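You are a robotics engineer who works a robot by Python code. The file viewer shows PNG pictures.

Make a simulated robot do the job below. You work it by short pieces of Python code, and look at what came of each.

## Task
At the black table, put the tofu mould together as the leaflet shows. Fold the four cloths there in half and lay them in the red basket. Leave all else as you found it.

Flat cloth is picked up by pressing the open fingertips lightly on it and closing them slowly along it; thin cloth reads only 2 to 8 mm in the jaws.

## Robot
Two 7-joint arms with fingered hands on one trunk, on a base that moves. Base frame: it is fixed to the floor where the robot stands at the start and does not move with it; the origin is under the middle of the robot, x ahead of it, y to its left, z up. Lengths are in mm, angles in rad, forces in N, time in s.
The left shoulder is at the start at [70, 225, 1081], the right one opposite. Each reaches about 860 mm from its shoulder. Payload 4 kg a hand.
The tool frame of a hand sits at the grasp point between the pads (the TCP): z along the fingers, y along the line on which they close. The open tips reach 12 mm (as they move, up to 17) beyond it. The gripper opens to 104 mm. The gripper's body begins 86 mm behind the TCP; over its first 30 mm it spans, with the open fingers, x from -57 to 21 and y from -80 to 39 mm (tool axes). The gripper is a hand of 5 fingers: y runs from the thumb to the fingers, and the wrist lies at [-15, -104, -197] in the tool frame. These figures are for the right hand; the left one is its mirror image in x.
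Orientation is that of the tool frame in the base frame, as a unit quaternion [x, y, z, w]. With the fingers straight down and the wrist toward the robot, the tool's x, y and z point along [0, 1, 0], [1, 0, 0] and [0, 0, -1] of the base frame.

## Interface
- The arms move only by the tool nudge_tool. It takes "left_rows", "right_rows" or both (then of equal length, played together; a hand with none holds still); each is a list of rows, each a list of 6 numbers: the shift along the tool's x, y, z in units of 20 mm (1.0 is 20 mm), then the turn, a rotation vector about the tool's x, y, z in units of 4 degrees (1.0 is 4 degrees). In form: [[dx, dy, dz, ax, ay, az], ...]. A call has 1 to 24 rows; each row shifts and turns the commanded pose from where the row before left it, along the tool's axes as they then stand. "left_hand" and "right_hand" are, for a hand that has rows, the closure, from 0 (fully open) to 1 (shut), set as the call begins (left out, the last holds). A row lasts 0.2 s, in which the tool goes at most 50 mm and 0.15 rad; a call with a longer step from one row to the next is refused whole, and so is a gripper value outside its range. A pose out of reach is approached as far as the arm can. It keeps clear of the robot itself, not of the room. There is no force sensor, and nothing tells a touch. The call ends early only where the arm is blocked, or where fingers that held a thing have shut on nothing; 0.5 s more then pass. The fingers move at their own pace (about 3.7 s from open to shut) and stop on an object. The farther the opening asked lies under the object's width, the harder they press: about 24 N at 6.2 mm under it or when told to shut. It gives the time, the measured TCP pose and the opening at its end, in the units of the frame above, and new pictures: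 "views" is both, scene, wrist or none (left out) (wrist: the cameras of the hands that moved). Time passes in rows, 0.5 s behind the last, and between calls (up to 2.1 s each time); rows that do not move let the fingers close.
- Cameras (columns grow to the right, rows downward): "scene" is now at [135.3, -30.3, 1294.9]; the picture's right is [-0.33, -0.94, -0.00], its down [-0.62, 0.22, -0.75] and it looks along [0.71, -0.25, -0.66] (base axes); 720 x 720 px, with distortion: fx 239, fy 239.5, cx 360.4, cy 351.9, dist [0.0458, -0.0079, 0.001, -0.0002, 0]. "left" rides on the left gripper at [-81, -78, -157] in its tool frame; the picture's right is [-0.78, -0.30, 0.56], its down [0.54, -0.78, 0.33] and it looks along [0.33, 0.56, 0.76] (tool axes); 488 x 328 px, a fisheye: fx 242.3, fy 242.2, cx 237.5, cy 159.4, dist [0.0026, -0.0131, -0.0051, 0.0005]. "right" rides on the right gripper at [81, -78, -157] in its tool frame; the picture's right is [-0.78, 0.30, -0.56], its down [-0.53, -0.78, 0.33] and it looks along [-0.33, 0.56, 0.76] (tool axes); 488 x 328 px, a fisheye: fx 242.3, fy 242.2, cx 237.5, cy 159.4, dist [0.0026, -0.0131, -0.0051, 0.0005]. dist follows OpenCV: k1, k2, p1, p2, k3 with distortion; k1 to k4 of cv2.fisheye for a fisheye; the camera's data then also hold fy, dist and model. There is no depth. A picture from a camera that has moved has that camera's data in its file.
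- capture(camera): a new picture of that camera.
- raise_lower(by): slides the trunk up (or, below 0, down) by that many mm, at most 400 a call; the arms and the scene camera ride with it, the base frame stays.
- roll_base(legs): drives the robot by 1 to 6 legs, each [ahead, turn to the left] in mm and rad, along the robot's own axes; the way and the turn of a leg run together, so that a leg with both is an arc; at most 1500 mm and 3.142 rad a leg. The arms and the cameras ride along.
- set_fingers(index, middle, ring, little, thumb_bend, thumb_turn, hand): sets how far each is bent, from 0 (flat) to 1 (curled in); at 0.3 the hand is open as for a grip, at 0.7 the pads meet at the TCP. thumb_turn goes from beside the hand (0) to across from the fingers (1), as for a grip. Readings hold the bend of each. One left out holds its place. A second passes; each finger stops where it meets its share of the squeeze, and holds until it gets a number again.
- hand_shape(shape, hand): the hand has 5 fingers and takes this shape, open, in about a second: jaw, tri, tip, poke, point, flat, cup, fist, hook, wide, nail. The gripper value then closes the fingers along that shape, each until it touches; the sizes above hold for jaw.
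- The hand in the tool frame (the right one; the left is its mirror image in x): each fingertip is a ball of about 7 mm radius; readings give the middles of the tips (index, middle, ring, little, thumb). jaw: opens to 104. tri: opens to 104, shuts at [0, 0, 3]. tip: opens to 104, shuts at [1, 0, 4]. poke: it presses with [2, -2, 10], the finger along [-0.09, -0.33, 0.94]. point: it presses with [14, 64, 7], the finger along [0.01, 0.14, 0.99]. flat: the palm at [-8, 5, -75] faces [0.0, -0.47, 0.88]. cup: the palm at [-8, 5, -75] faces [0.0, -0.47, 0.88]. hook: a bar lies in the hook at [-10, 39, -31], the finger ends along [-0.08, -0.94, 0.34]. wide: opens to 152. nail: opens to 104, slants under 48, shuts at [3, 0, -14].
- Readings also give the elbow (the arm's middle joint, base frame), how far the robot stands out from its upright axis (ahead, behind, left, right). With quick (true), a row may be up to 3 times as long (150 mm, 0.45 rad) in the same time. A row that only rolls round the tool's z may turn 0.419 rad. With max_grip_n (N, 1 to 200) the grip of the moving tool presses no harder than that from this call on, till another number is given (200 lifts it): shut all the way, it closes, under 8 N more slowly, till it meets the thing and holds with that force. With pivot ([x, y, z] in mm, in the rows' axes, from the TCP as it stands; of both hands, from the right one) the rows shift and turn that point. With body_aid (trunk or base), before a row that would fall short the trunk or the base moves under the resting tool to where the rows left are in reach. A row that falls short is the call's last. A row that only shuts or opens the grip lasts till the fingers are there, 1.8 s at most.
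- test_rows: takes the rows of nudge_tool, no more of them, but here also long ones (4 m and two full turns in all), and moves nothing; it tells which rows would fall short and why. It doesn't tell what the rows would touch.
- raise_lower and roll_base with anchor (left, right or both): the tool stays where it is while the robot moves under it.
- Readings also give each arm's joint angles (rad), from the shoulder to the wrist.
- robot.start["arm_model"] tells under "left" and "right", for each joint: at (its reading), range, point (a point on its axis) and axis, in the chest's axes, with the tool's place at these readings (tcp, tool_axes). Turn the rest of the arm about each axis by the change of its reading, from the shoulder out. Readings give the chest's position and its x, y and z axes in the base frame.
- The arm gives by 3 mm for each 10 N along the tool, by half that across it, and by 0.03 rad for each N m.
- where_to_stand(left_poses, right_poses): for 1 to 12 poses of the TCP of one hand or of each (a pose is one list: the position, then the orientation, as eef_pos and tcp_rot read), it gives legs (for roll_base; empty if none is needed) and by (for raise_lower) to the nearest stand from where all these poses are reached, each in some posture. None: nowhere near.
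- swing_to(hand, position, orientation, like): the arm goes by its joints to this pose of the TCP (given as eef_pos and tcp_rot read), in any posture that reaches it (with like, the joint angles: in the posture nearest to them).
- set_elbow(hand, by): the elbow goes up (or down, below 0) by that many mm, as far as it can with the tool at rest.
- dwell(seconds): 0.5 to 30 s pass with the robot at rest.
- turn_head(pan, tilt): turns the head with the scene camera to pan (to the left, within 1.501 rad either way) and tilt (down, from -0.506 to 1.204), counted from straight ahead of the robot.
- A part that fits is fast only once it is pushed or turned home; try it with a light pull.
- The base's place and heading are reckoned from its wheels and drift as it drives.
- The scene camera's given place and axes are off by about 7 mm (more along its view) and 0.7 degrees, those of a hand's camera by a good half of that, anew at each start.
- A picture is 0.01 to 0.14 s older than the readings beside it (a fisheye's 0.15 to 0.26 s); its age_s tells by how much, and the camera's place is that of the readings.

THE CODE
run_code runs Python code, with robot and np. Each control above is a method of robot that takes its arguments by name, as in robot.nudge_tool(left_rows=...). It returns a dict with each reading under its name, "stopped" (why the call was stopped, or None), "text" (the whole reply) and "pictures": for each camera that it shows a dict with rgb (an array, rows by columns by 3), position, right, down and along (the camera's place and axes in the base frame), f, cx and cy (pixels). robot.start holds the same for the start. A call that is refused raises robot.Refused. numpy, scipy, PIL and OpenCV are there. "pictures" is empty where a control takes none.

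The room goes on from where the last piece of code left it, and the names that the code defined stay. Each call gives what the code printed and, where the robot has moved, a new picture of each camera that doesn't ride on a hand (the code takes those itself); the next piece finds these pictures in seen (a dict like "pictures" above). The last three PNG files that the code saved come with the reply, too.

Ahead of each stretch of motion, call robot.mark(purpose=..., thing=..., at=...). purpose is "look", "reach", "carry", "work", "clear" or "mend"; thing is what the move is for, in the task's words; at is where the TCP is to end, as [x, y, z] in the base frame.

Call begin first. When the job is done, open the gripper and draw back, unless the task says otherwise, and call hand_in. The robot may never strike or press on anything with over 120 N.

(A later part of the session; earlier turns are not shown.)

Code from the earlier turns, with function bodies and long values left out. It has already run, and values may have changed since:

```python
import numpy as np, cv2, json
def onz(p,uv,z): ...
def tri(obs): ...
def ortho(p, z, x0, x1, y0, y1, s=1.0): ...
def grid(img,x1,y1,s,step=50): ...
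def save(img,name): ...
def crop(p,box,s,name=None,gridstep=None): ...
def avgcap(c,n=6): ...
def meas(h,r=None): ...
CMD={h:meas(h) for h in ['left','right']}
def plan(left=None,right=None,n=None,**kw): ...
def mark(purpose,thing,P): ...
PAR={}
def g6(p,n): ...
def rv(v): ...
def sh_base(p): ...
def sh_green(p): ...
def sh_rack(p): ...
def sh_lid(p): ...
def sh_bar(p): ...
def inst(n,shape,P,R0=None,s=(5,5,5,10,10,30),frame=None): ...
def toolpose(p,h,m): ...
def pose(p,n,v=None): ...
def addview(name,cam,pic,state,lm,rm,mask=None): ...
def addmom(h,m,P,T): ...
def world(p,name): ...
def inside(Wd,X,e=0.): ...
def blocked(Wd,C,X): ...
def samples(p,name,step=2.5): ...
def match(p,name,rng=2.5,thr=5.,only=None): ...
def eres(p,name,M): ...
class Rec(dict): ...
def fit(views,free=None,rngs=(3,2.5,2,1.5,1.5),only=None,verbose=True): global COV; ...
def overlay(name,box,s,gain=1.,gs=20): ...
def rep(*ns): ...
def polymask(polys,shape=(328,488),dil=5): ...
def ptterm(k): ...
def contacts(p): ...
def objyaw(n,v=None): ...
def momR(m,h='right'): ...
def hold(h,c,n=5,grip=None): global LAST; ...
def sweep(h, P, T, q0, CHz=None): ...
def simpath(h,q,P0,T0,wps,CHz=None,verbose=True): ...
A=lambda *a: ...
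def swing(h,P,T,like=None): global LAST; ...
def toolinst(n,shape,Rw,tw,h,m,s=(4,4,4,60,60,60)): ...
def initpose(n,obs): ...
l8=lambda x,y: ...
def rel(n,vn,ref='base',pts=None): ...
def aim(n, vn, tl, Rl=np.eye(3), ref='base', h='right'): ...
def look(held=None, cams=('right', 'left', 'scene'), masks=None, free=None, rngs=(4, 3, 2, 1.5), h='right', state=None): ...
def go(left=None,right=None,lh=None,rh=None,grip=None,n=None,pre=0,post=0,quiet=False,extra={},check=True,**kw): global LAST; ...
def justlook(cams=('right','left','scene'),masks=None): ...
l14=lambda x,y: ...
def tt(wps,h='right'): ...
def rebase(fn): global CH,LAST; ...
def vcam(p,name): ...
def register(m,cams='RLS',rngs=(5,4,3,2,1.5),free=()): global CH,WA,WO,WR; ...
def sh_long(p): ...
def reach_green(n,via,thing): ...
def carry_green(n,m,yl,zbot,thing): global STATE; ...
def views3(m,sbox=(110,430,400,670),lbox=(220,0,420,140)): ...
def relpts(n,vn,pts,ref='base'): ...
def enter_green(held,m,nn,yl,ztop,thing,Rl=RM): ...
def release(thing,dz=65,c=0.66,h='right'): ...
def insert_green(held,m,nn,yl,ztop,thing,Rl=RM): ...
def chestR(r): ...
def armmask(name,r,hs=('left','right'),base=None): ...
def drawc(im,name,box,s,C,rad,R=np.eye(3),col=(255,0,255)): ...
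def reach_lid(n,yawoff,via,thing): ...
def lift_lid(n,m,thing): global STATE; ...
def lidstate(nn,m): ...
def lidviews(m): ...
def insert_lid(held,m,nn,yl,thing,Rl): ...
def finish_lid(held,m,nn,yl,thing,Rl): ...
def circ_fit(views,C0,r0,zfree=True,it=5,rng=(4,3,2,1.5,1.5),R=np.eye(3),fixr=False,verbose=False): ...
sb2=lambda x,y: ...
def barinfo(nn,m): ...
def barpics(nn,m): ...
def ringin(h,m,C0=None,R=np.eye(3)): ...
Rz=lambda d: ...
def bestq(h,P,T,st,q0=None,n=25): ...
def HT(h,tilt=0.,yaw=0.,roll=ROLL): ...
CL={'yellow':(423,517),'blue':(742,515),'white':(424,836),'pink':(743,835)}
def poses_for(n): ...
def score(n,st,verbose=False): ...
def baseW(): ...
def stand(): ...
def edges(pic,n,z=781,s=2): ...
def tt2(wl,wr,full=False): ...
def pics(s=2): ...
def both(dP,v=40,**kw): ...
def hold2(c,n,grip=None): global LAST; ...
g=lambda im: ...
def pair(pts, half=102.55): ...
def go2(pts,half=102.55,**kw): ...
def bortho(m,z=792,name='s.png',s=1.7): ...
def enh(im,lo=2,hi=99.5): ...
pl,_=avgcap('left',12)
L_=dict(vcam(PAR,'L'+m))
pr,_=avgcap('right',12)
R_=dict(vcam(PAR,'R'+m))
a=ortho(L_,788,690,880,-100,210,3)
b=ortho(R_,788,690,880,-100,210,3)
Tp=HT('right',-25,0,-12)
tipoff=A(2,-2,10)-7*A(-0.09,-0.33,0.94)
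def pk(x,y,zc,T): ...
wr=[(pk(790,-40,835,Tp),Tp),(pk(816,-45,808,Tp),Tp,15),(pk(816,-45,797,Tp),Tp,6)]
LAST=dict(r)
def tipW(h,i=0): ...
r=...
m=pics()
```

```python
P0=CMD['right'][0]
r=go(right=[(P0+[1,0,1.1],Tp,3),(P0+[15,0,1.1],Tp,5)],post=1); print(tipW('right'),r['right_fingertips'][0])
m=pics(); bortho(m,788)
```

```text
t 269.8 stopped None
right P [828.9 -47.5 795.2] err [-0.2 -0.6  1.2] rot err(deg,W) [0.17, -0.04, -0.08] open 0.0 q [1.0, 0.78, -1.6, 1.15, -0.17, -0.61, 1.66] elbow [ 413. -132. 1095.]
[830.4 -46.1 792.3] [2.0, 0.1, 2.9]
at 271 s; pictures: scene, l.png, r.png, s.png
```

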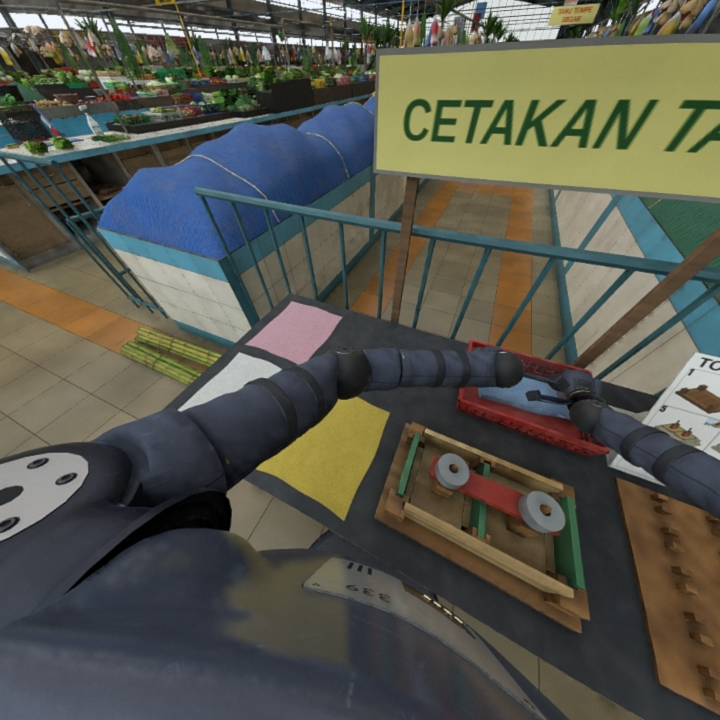

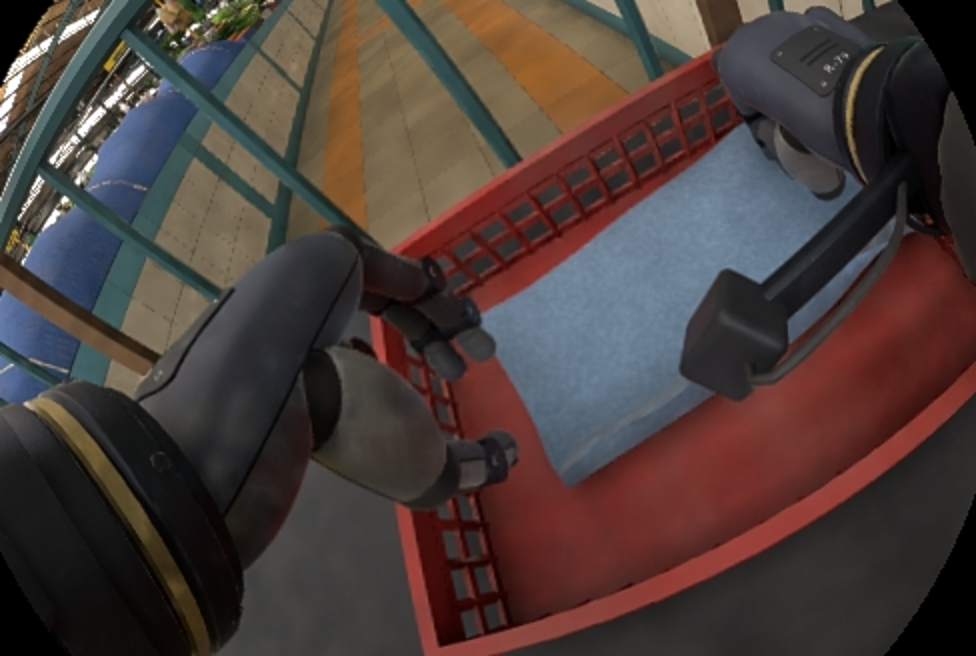

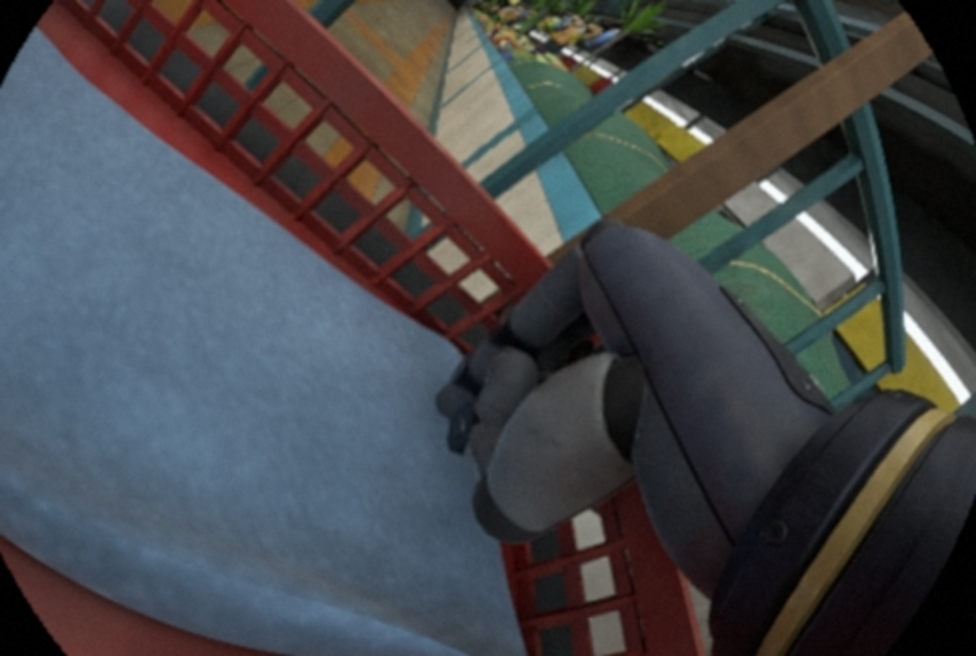

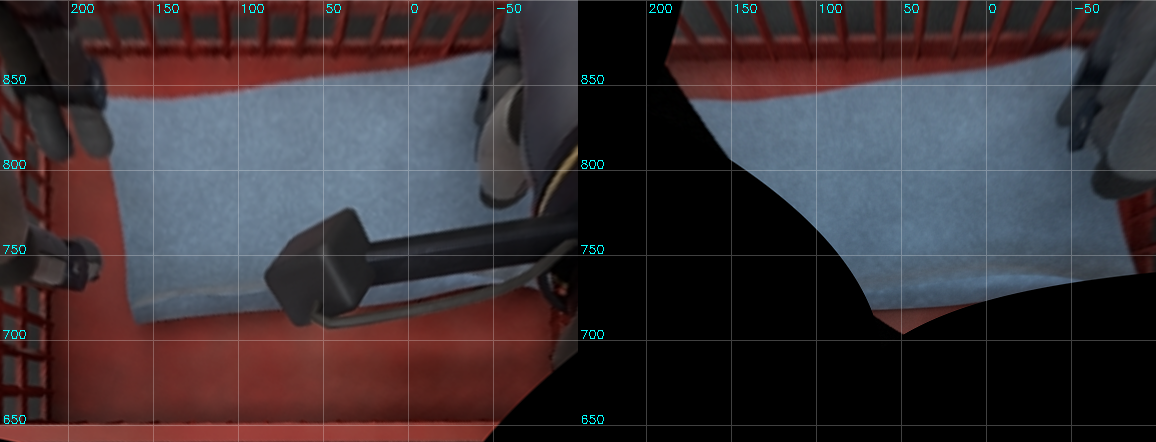

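```python
P0=CMD['right'][0]
r=go(right=[(P0+[-18,0,0],Tp,6),(P0+[-30,4,30],Tp,15),(A(770,-20,880),HT('right',-12,0,0))])
r=robot.hand_shape(shape='tri',hand='right'); LAST=dict(r)
m=pics(); bortho(m,788)
ROLL=7.5; HALF=96.5
Cy=A(417.5,512.5,0); wl,wr=pair([(Cy[0]+12,Cy[1],850,-1.0,-1.8),(Cy[0],Cy[1],808,-1.0,-1.8,25),(Cy[0],Cy[1],796,-1.0,-1.8,8)],HALF)
wl=[(A(730,200,905),HT('left',-8,0,ROLL)),(A(660,500,925),HT('left',-5,0,ROLL)),(A(540,615,900),HT('left',-1,0,ROLL))]+wl
wr=[(A(755,-10,905),HT('right',-8,0,ROLL)),(A(670,280,925),HT('right',-5,0,ROLL)),(A(550,418,900),HT('right',-1,0,ROLL))]+wr
tt2(wl,wr)
hs,ps,rows,N=plan(left=wl,right=wr); print([int(np.linalg.norm((a[0]+a[1]@A(-95,-80,-165))-(b[0]+b[1]@A(95,-80,-165)))) for a,b in zip(ps['left'],ps['right'])])
```

```text
t 273.7 stopped None
right P [770.1 -21.4 880.3] err [ 0.1 -1.4  0.3] rot err(deg,W) [-0.01, -0.06, 0.1] open 0.0 q [1.3, 1.03, -1.75, 1.56, 0.54, -0.61, 1.24] elbow [ 387. -190. 1177.]
21 every row is in reach
[39, 57, 55, 54, 54, 53, 52, 52, 52, 54, 53, 50, 47, 48, 50, 49, 48, 47, 47, 47, 47]
at 277 s; pictures: scene, l.png, r.png, s.png
```

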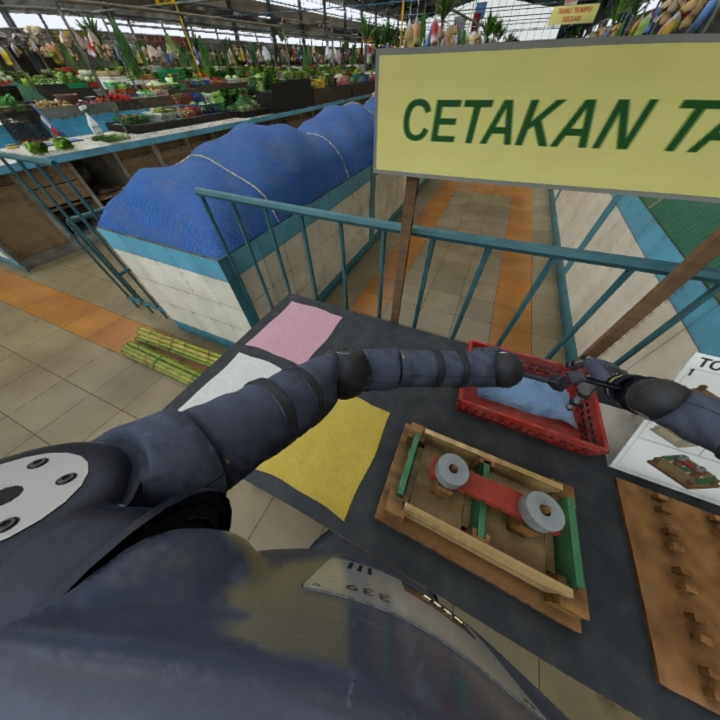

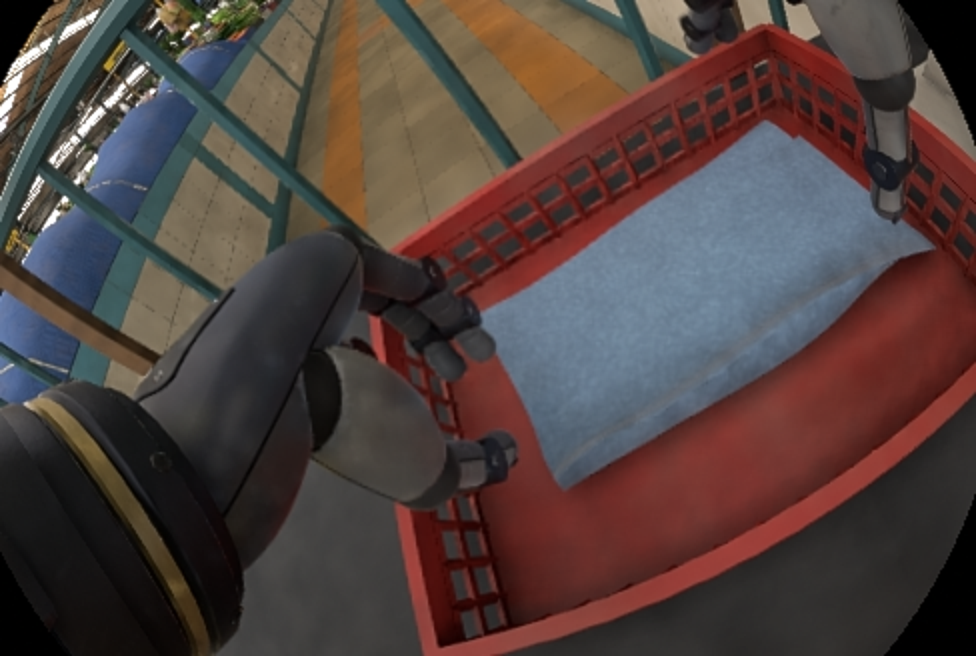

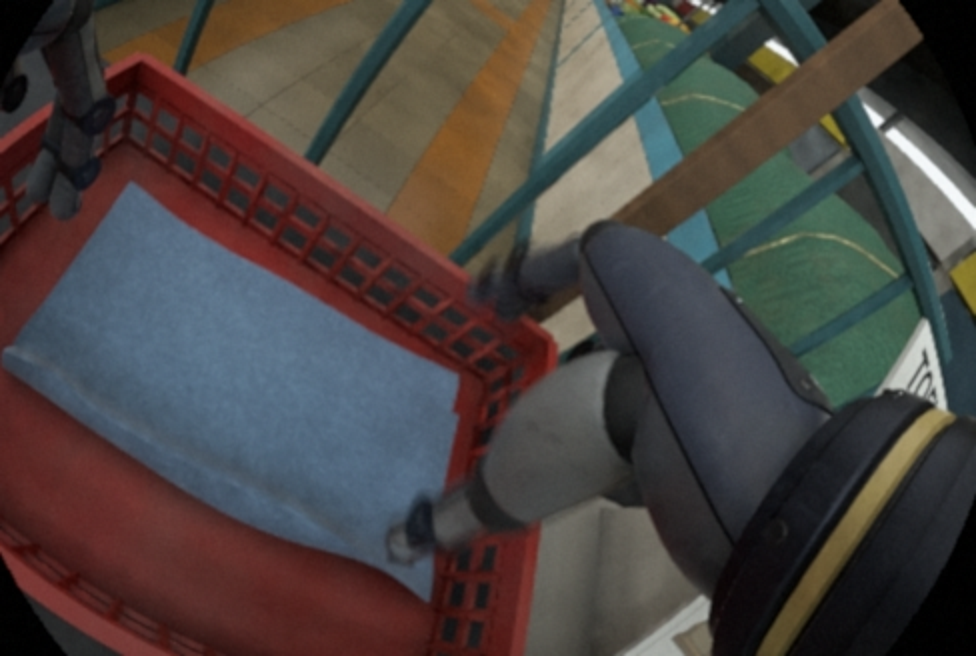

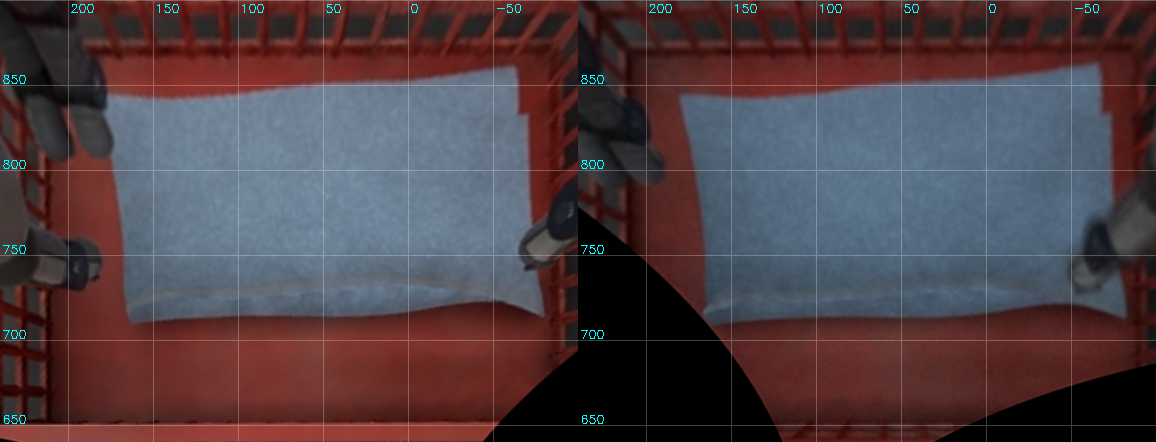

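```python
mark("reach","yellow cloth",wr[-1][0])
wl,wr=pair([(Cy[0]+12,Cy[1],850,-1.0,-1.8),(Cy[0],Cy[1],808,-1.0,-1.8,25),(Cy[0],Cy[1],790.5,-1.0,-1.8,7)],HALF)
wl=[(A(730,200,905),HT('left',-8,0,ROLL)),(A(660,500,925),HT('left',-5,0,ROLL)),(A(540,615,900),HT('left',-1,0,ROLL))]+wl
wr=[(A(755,-10,905),HT('right',-8,0,ROLL)),(A(670,280,925),HT('right',-5,0,ROLL)),(A(550,418,900),HT('right',-1,0,ROLL))]+wr
r=go(left=wl,right=wr,lh=0.48,rh=0.48,post=2)
print(r['left_fingertips'],r['right_fingertips'])
m=pics()
def cortho(m,n,z=781,s=1.4,name='s.png'):
    x,y=CL[n]; save(np.hstack([grid(ortho(vcam(PAR,v+m),z,x-165,x+165,y-150,y+150,s),x+165,y+150,s) for v in 'LSR']),name)
cortho(m,'yellow'); m0=m
```

```text
t 282.2 stopped None
left P [420.9 608.2 792.4] err [ 0.3 -0.8  1.9] rot err(deg,W) [0.04, 0.14, -0.06] open 53.1 q [0.62, 1.45, -1.61, 2.22, -0.12, -0.61, 1.66] elbow [ 171.  846. 1180.]
right P [415.  415.4 792.5] err [ 0.5 -0.6  2. ] rot err(deg,W) [-0.12, -0.11, 0.22] open 53.9 q [0.98, -0.02, -1.98, 1.88, 0.27, -1.72, 2.21] elbow [ 457.  112. 1040.]
[[-6.8, 33.8, 3.7], [9.5, 34.6, 3.7], [25.3, -7.2, -56.1], [36.5, -7.6, -61.5], [0.3, -34.8, 3.5]] [[9.1, 33.9, 4.1], [-8.6, 33.6, 4.3], [-25.8, -6.6, -54.7], [-36.7, -7.8, -60.9], [0.3, -35.1, 3.3]]
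at 282 s; pictures: scene, l.png, r.png, s.png
```

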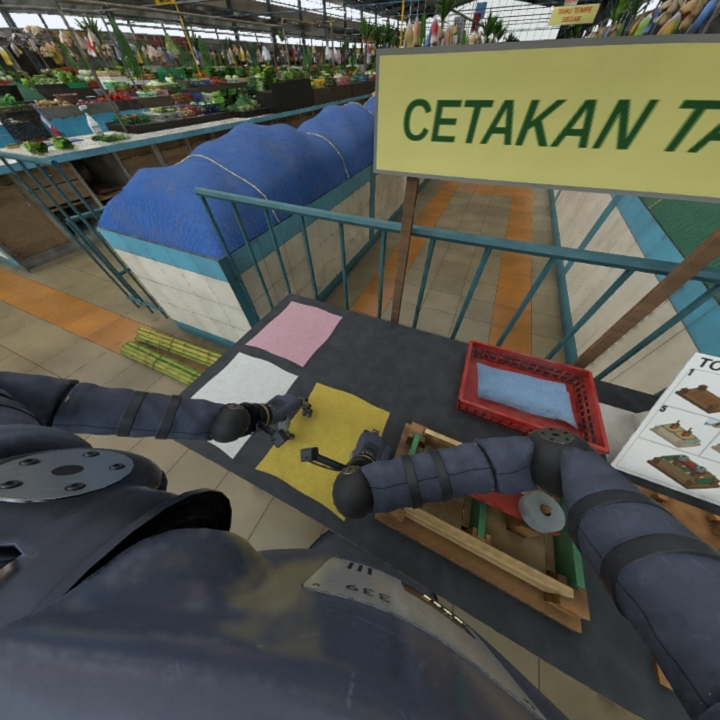

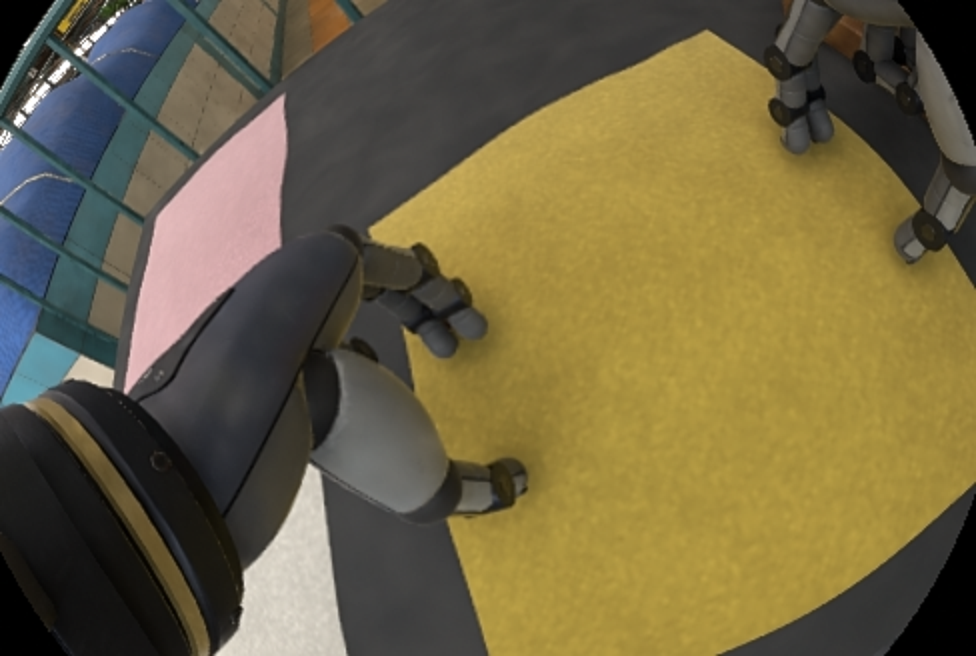

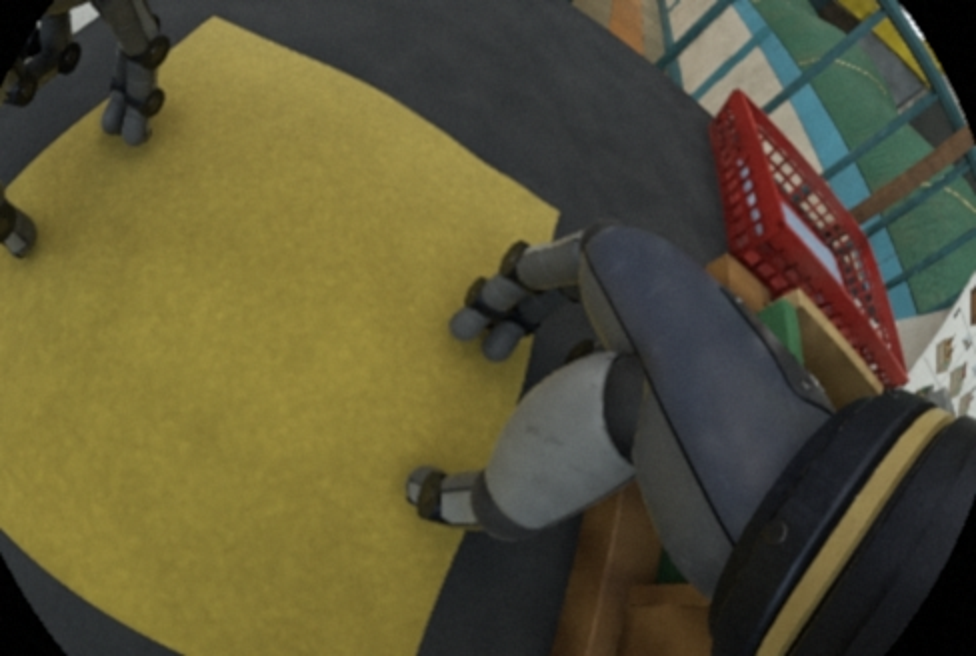

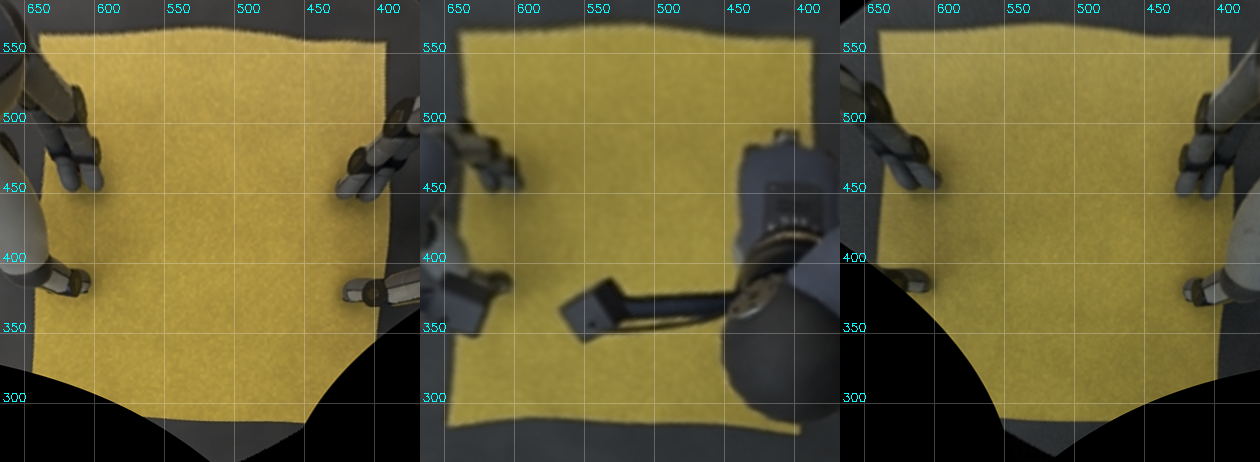

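```python
mark("work","yellow cloth",CMD['right'][0])
r=hold2(0.8,5)
m=pics(); cortho(m,'yellow')
```

```text
t 284.4 stopped stopped in row 5 (right hand): the held thing left the tool; the commanded pose is now the measured one
left P [420.6 608.7 792.4] err [ 0.1 -0.3  1.9] rot err(deg,W) [0.11, 0.06, 0.1] open 22.0 q [0.62, 1.45, -1.61, 2.22, -0.11, -0.61, 1.66] elbow [ 171.  846. 1181.]
right P [414.2 414.6 792.1] err [-0.2 -1.5  1.6] rot err(deg,W) [-0.19, -0.01, 0.13] open 19.4 q [0.98, -0.02, -1.98, 1.88, 0.28, -1.72, 2.21] elbow [ 457.  112. 1040.]
[[-8.7, 17.5, 3.2], [8.6, 17.4, 4.0], [25.3, -7.2, -56.1], [36.5, -7.6, -61.5], [0.3, -18.2, 2.3]] [[9.1, 16.7, 4.2], [-9.2, 15.8, 2.8], [-25.1, -7.3, -56.5], [-37.8, -6.5, -64.1], [-0.4, -17.2, 2.8]]
at 285 s; pictures: scene, l.png, r.png, s.png
```

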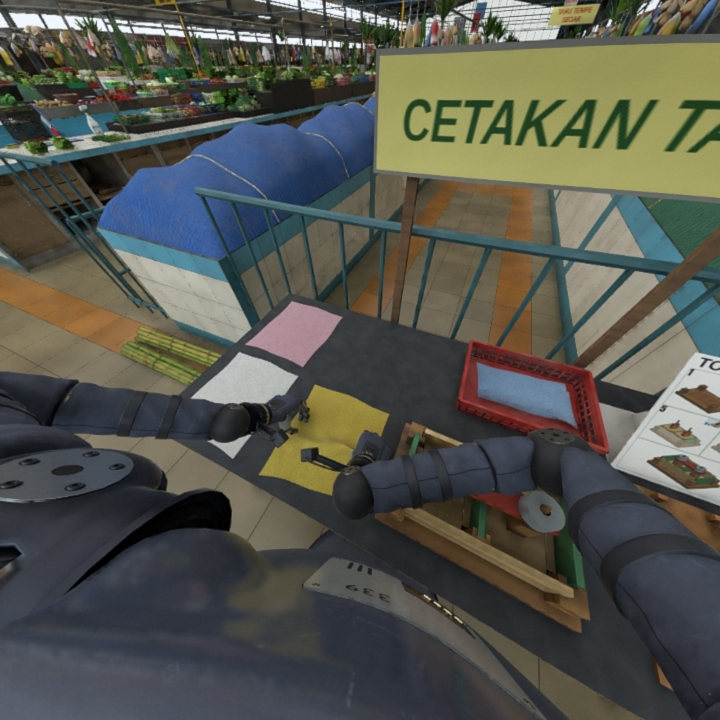

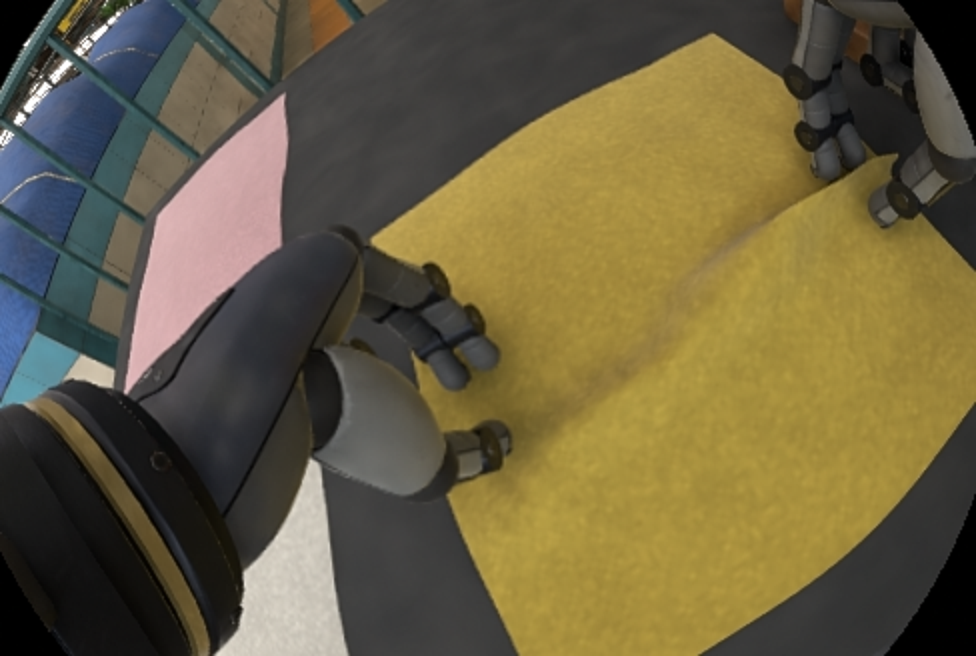

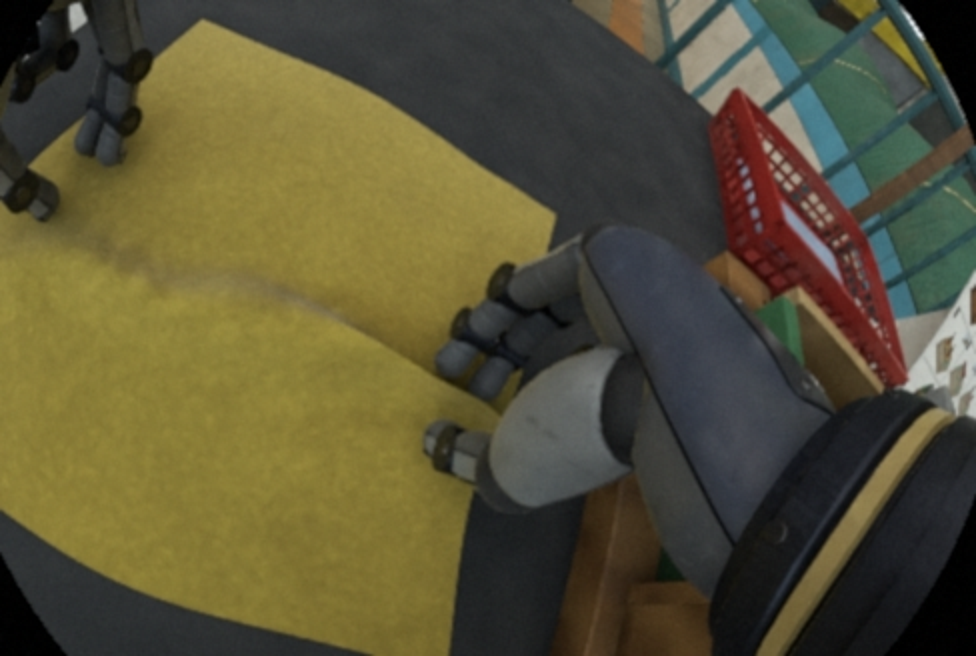

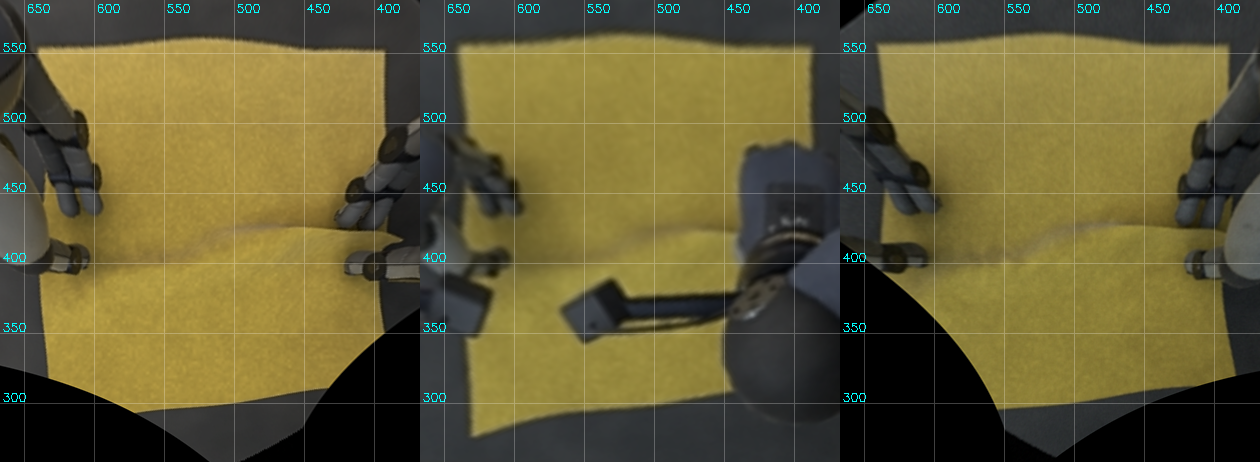

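```python
print(LAST['text'])
for dz in (0,0.01,0.02,0.03,0.04):
    t=robot.test_rows(left_rows=[[0,0,dz,0,0,0]],right_rows=[[0,0,dz,0,0,0]])['text']; print(dz*20,[l.split(':')[1] for l in t.split('\n')[1:3]])
for h in ('left','right'):
    P,T=CMD[h]; print(h,(np.array(LAST[h+'_fingertips'])@T.T+P)[:,2])
```

```text
time_s: 284.4
left_eef_pos: [594.0, -131.9, 792.4]
left_tcp_rot: [0.611, 0.789, -0.033, 0.056]
left_opening: 22.0
left_shape: tri
left_bend: [0.62, 0.63, 0.95, 0.96, 0.61, 1.0]
left_fingertips: [[-8.7, 17.5, 3.2], [8.6, 17.4, 4.0], [25.3, -7.2, -56.1], [36.5, -7.6, -61.5], [0.3, -18.2, 2.3]]
left_joint angles: [0.625, 1.449, -1.606, 2.224, -0.113, -0.614, 1.656]
left_elbow: [288.0, 26.0, 1181.0]
right_eef_pos: [642.2, -320.0, 792.1]
right_tcp_rot: [0.61, 0.79, 0.046, -0.045]
right_opening: 19.4
right_shape: tri
right_bend: [0.62, 0.63, 0.96, 0.98, 0.63, 1.0]
right_fingertips: [[9.1, 16.7, 4.2], [-9.2, 15.8, 2.8], [-25.1, -7.3, -56.5], [-37.8, -6.5, -64.1], [-0.4, -17.2, 2.8]]
right_joint angles: [0.983, -0.016, -1.981, 1.878, 0.276, -1.719, 2.206]
right_elbow: [768.0, -599.0, 1040.0]
left joints allow a turn about the tool's z of: [0.349, -2.094]
right joints allow a turn about the tool's z of: [1.047, -3.491]
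trunk travel left (down, up): [-725.0, 215.0]
robot x, y, heading: [378.7, -524.3, 0.349]
stands out: [420.0, 270.0, 620.0, 310.0]
chest position: [378.9, -526.7, 1229.8]
chest axes: [[0.9388, 0.3444, 0.0004], [-0.3444, 0.9388, -0.0002], [-0.0004, 0.0, 1.0]]
head pan, tilt: [0.349, 0.85]
stopped in row 5 (right hand): the held thing left the tool; the commanded pose is now the measured one
0 [' [[613.0, -136.0, 790.0], [608.0, -120.0, 788.0], [578.0, -102.0, 844.0], [574.0, -91.0, 849.0], [577.0, -136.0, 789.0]]', ' [[656.0, -306.0, 789.0], [661.0, -322.0, 788.0], [643.0, -352.0, 845.0], [646.0, -365.0, 850.0], [626.0, -323.0, 788.0]]']
0.2 [' [[613.0, -136.0, 790.0], [608.0, -120.0, 787.0], [578.0, -102.0, 844.0], [574.0, -91.0, 849.0], [577.0, -136.0, 789.0]]', ' [[656.0, -306.0, 789.0], [661.0, -322.0, 788.0], [643.0, -352.0, 845.0], [646.0, -365.0, 850.0], [626.0, -323.0, 788.0]]']
0.4 [' [[613.0, -136.0, 789.0], [609.0, -120.0, 787.0], [578.0, -102.0, 844.0], [574.0, -91.0, 849.0], [577.0, -136.0, 789.0]]', ' [[656.0, -306.0, 789.0], [661.0, -322.0, 788.0], [643.0, -352.0, 844.0], [646.0, -365.0, 850.0], [626.0, -323.0, 788.0]]']
0.6 [' [[613.0, -136.0, 789.0], [609.0, -120.0, 787.0], [578.0, -102.0, 844.0], [574.0, -91.0, 848.0], [577.0, -136.0, 788.0]]', ' [[656.0, -306.0, 788.0], [661.0, -322.0, 787.0], [643.0, -352.0, 844.0], [646.0, -365.0, 850.0], [626.0, -323.0, 788.0]]']
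0.8 [' [[613.0, -136.0, 789.0], [609.0, -120.0, 787.0], [578.0, -102.0, 844.0], [574.0, -91.0, 848.0], [577.0, -136.0, 788.0]]', ' [[656.0, -306.0, 788.0], [661.0, -322.0, 787.0], [643.0, -352.0, 844.0], [646.0, -365.0, 849.0], [626.0, -323.0, 788.0]]']
left [788.8 785.7 842.7 846.6 787.9]
right [787.8 786.8 843.1 849.  787.4]
at 285 s; pictures: scene
```

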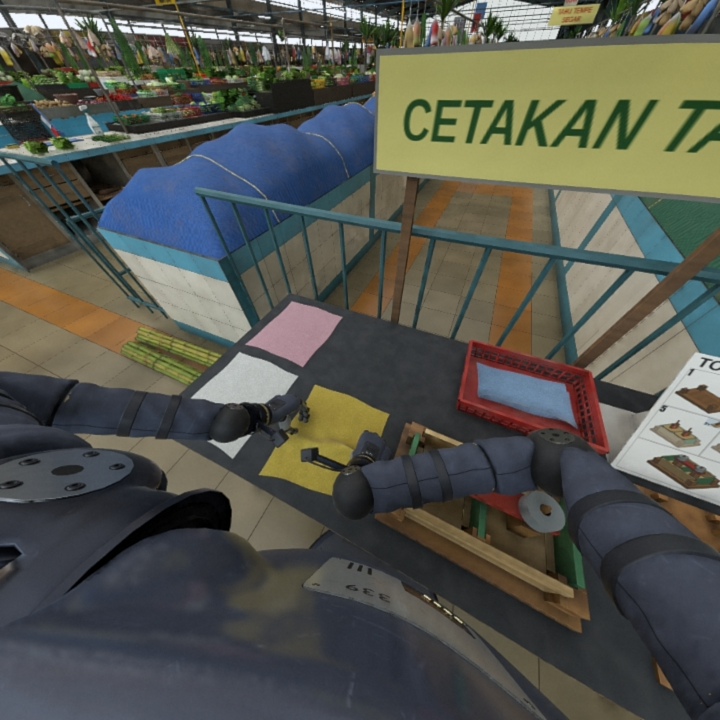

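```python
TC={h:CMD[h][1] for h in CMD}
for h in CMD: CMD[h]=meas(h)
def safe(fn):
    try: return fn()
    except RuntimeError as e: print('!!',str(e).split('\n')[0])
r=safe(lambda: go(left=[(CMD['left'][0]+[0,0,-2.2],TC['left'],3)],right=[(CMD['right'][0]+[0,0,-2.2],TC['right'],3)],lh=1.0,rh=1.0,post=6))
print(LAST['left_fingertips'],LAST['right_fingertips'])
m=pics(); cortho(m,'yellow')
```

```text
t 286.4 stopped None
left P [422.4 608.  792.8] err [ 1.8 -0.6  2.6] rot err(deg,W) [0.15, -0.21, -0.13] open 0.0 q [0.62, 1.45, -1.6, 2.22, -0.12, -0.61, 1.66] elbow [ 171.  846. 1180.]
right P [413.7 416.  792. ] err [-0.5  1.4  2.1] rot err(deg,W) [0.16, 0.09, 0.24] open 0.0 q [0.98, -0.02, -1.98, 1.88, 0.27, -1.72, 2.21] elbow [ 456.  112. 1039.]
[[-9.2, 1.4, 4.0], [9.9, 3.0, 3.7], [25.0, -7.4, -57.8], [35.7, -7.7, -64.0], [1.1, -2.8, 3.4]] [[8.8, 4.9, 5.3], [-8.6, 11.5, 2.5], [-24.2, -7.0, -60.3], [-35.1, -7.2, -66.2], [-1.5, -4.1, 2.7]]
at 287 s; pictures: scene, l.png, r.png, s.png
```

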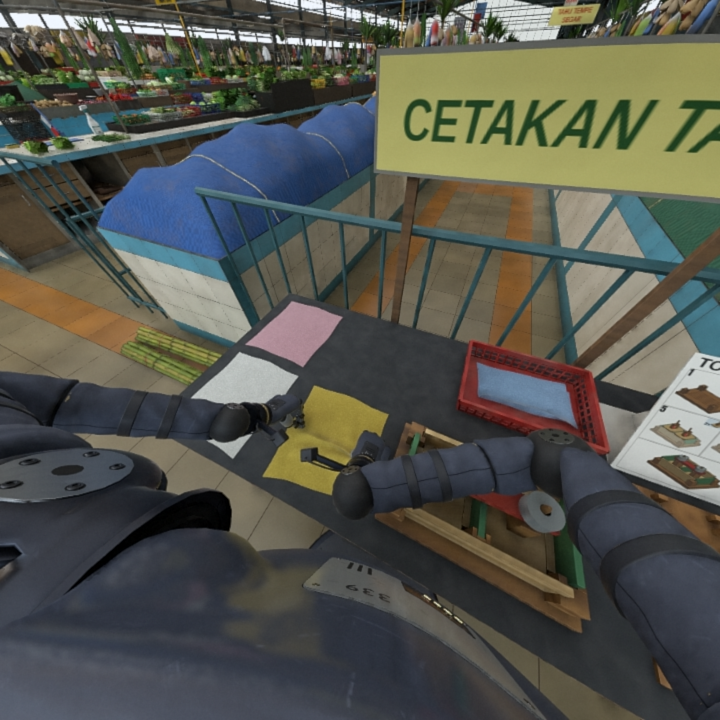

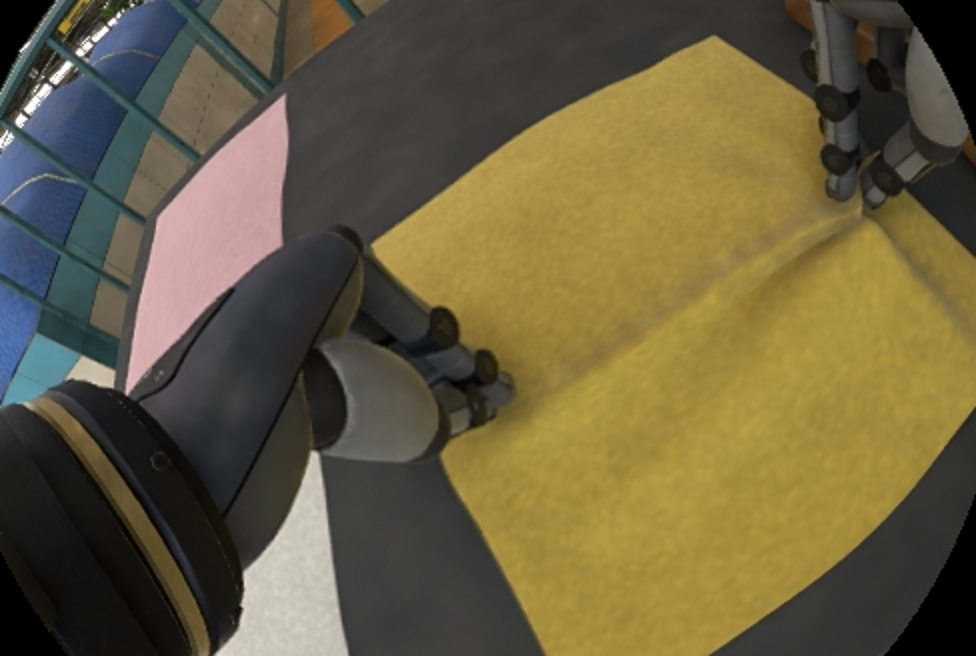

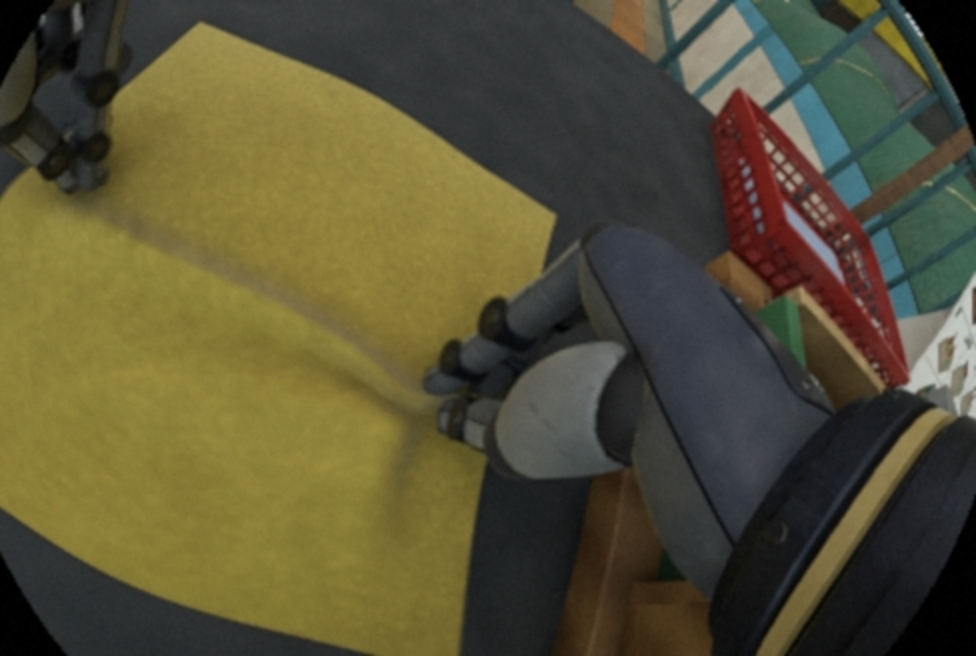

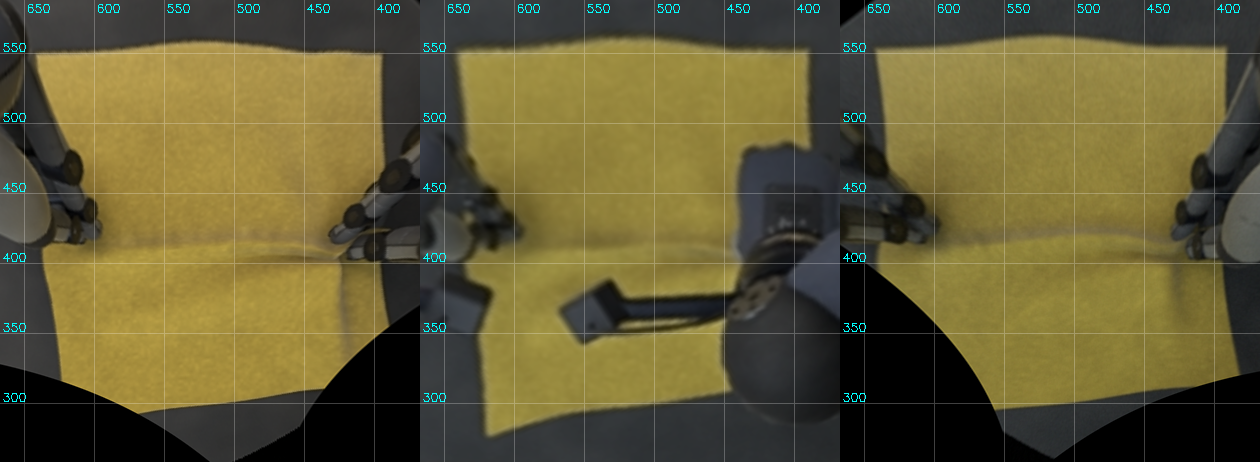

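```python
r=safe(lambda: both(A(0,0,42),12,post=2)); print(LAST['left_fingertips'],LAST['right_fingertips'])
m=pics(); cortho(m,'yellow')
```

```text
t 289.0 stopped None
left P [421.3 608.8 832. ] err [ 0.7  0.1 -0.2] rot err(deg,W) [-0.05, 0.08, 0.1] open 0.0 q [0.67, 1.53, -1.57, 2.33, 0.04, -0.63, 1.54] elbow [ 156.  848. 1205.]
right P [415.  414.6 831.4] err [ 0.7 -0.  -0.5] rot err(deg,W) [-0.19, -0.01, 0.13] open 0.0 q [1.03, -0.02, -1.92, 1.97, 0.34, -1.8, 2.18] elbow [ 466.  113. 1054.]
[[-9.6, 2.1, 4.7], [9.9, 3.0, 3.7], [25.8, -6.1, -61.5], [36.7, -6.7, -66.4], [0.3, -3.0, 0.8]] [[11.3, 1.4, 4.1], [-9.2, 12.8, 3.1], [-24.6, -4.8, -65.6], [-37.2, -5.9, -70.5], [-3.2, 0.2, 1.7]]
at 289 s; pictures: scene, l.png, r.png, s.png
```

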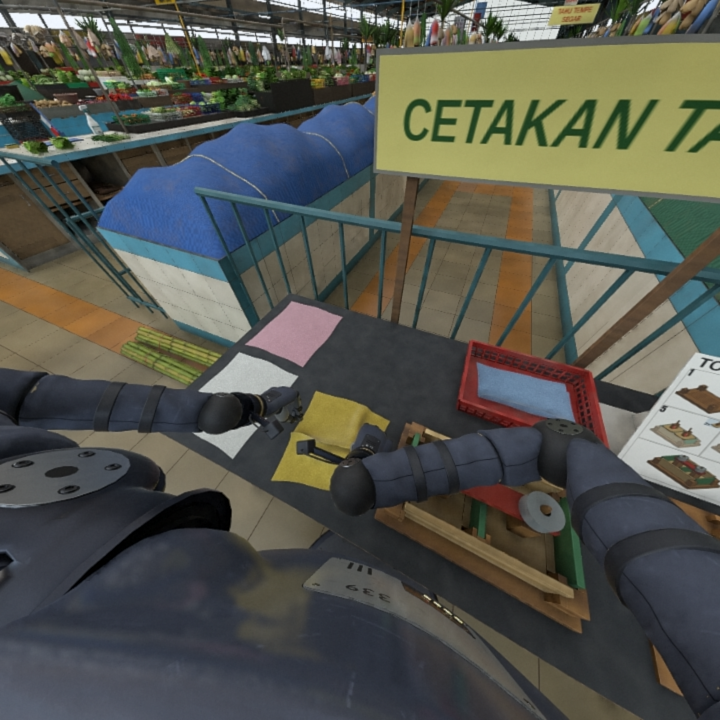

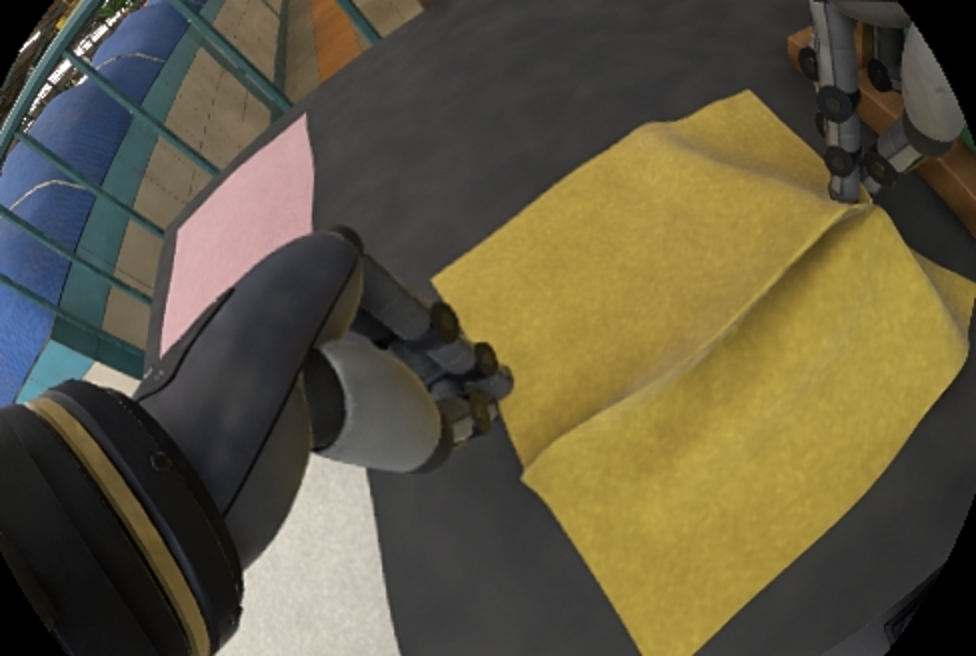

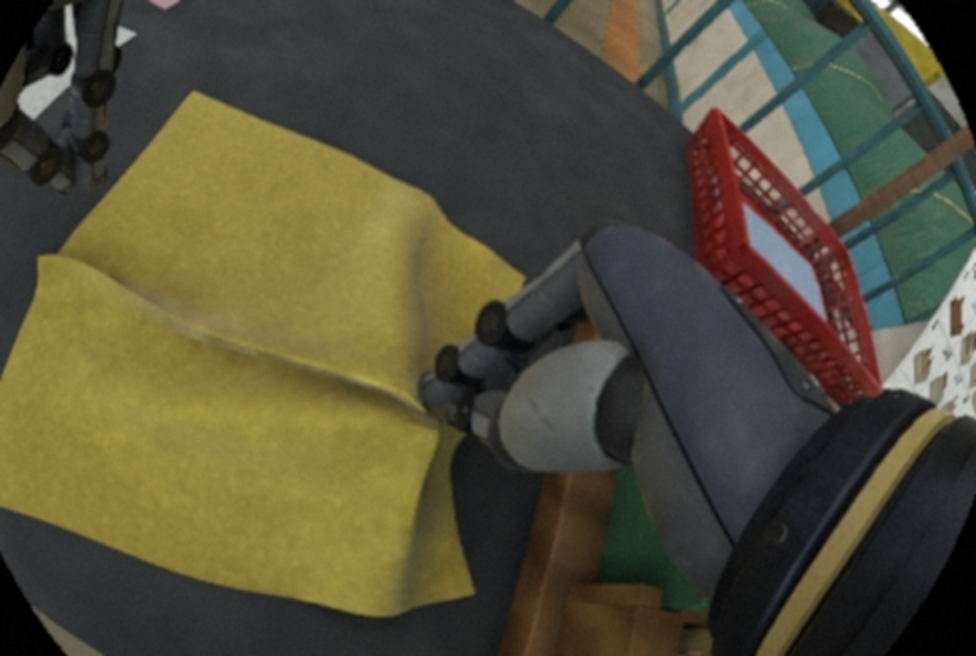

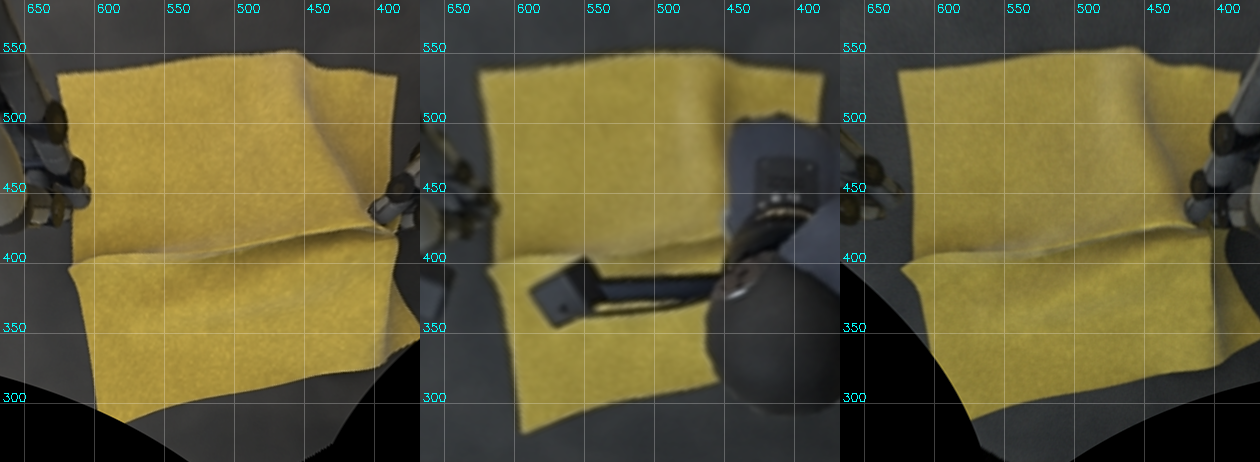

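```python
S_,L_,R_=[vcam(PAR,v+m) for v in 'SLR']
print(tri([(L_,A(261.8,239.3)),(R_,A(19.8,127.8))]))
for nm,uvL,uvR in (('farL',(215.5,139),(97,45)),('farR',(375,44.5),None),('nearR',None,(237,297))):
    for c,uv in ((L_,uvL),(R_,uvR)):
        if uv: print(nm,onz(c,[A(*uv)],781))
save(np.hstack([grid(ortho(c,793,350,470,520,640,4),470,640,4,step=20) for c in (L_,R_)]),'s.png')
save(g(np.hstack([crop(L_,(230,170,330,270),5),crop(R_,(0,90,100,190),5)])),'l.png')
```

```text
(array([392.1, 612.8, 794.6]), [array([-0.4, -0.8]), array([-0.4,  0.8])])
farL [[534.6 625.3 781. ]]
farL [[537.4 624.5 781. ]]
farR [[532. 383. 781.]]
nearR [[349.2 360.4 781. ]]
at 289 s; pictures: s.png, l.png
```

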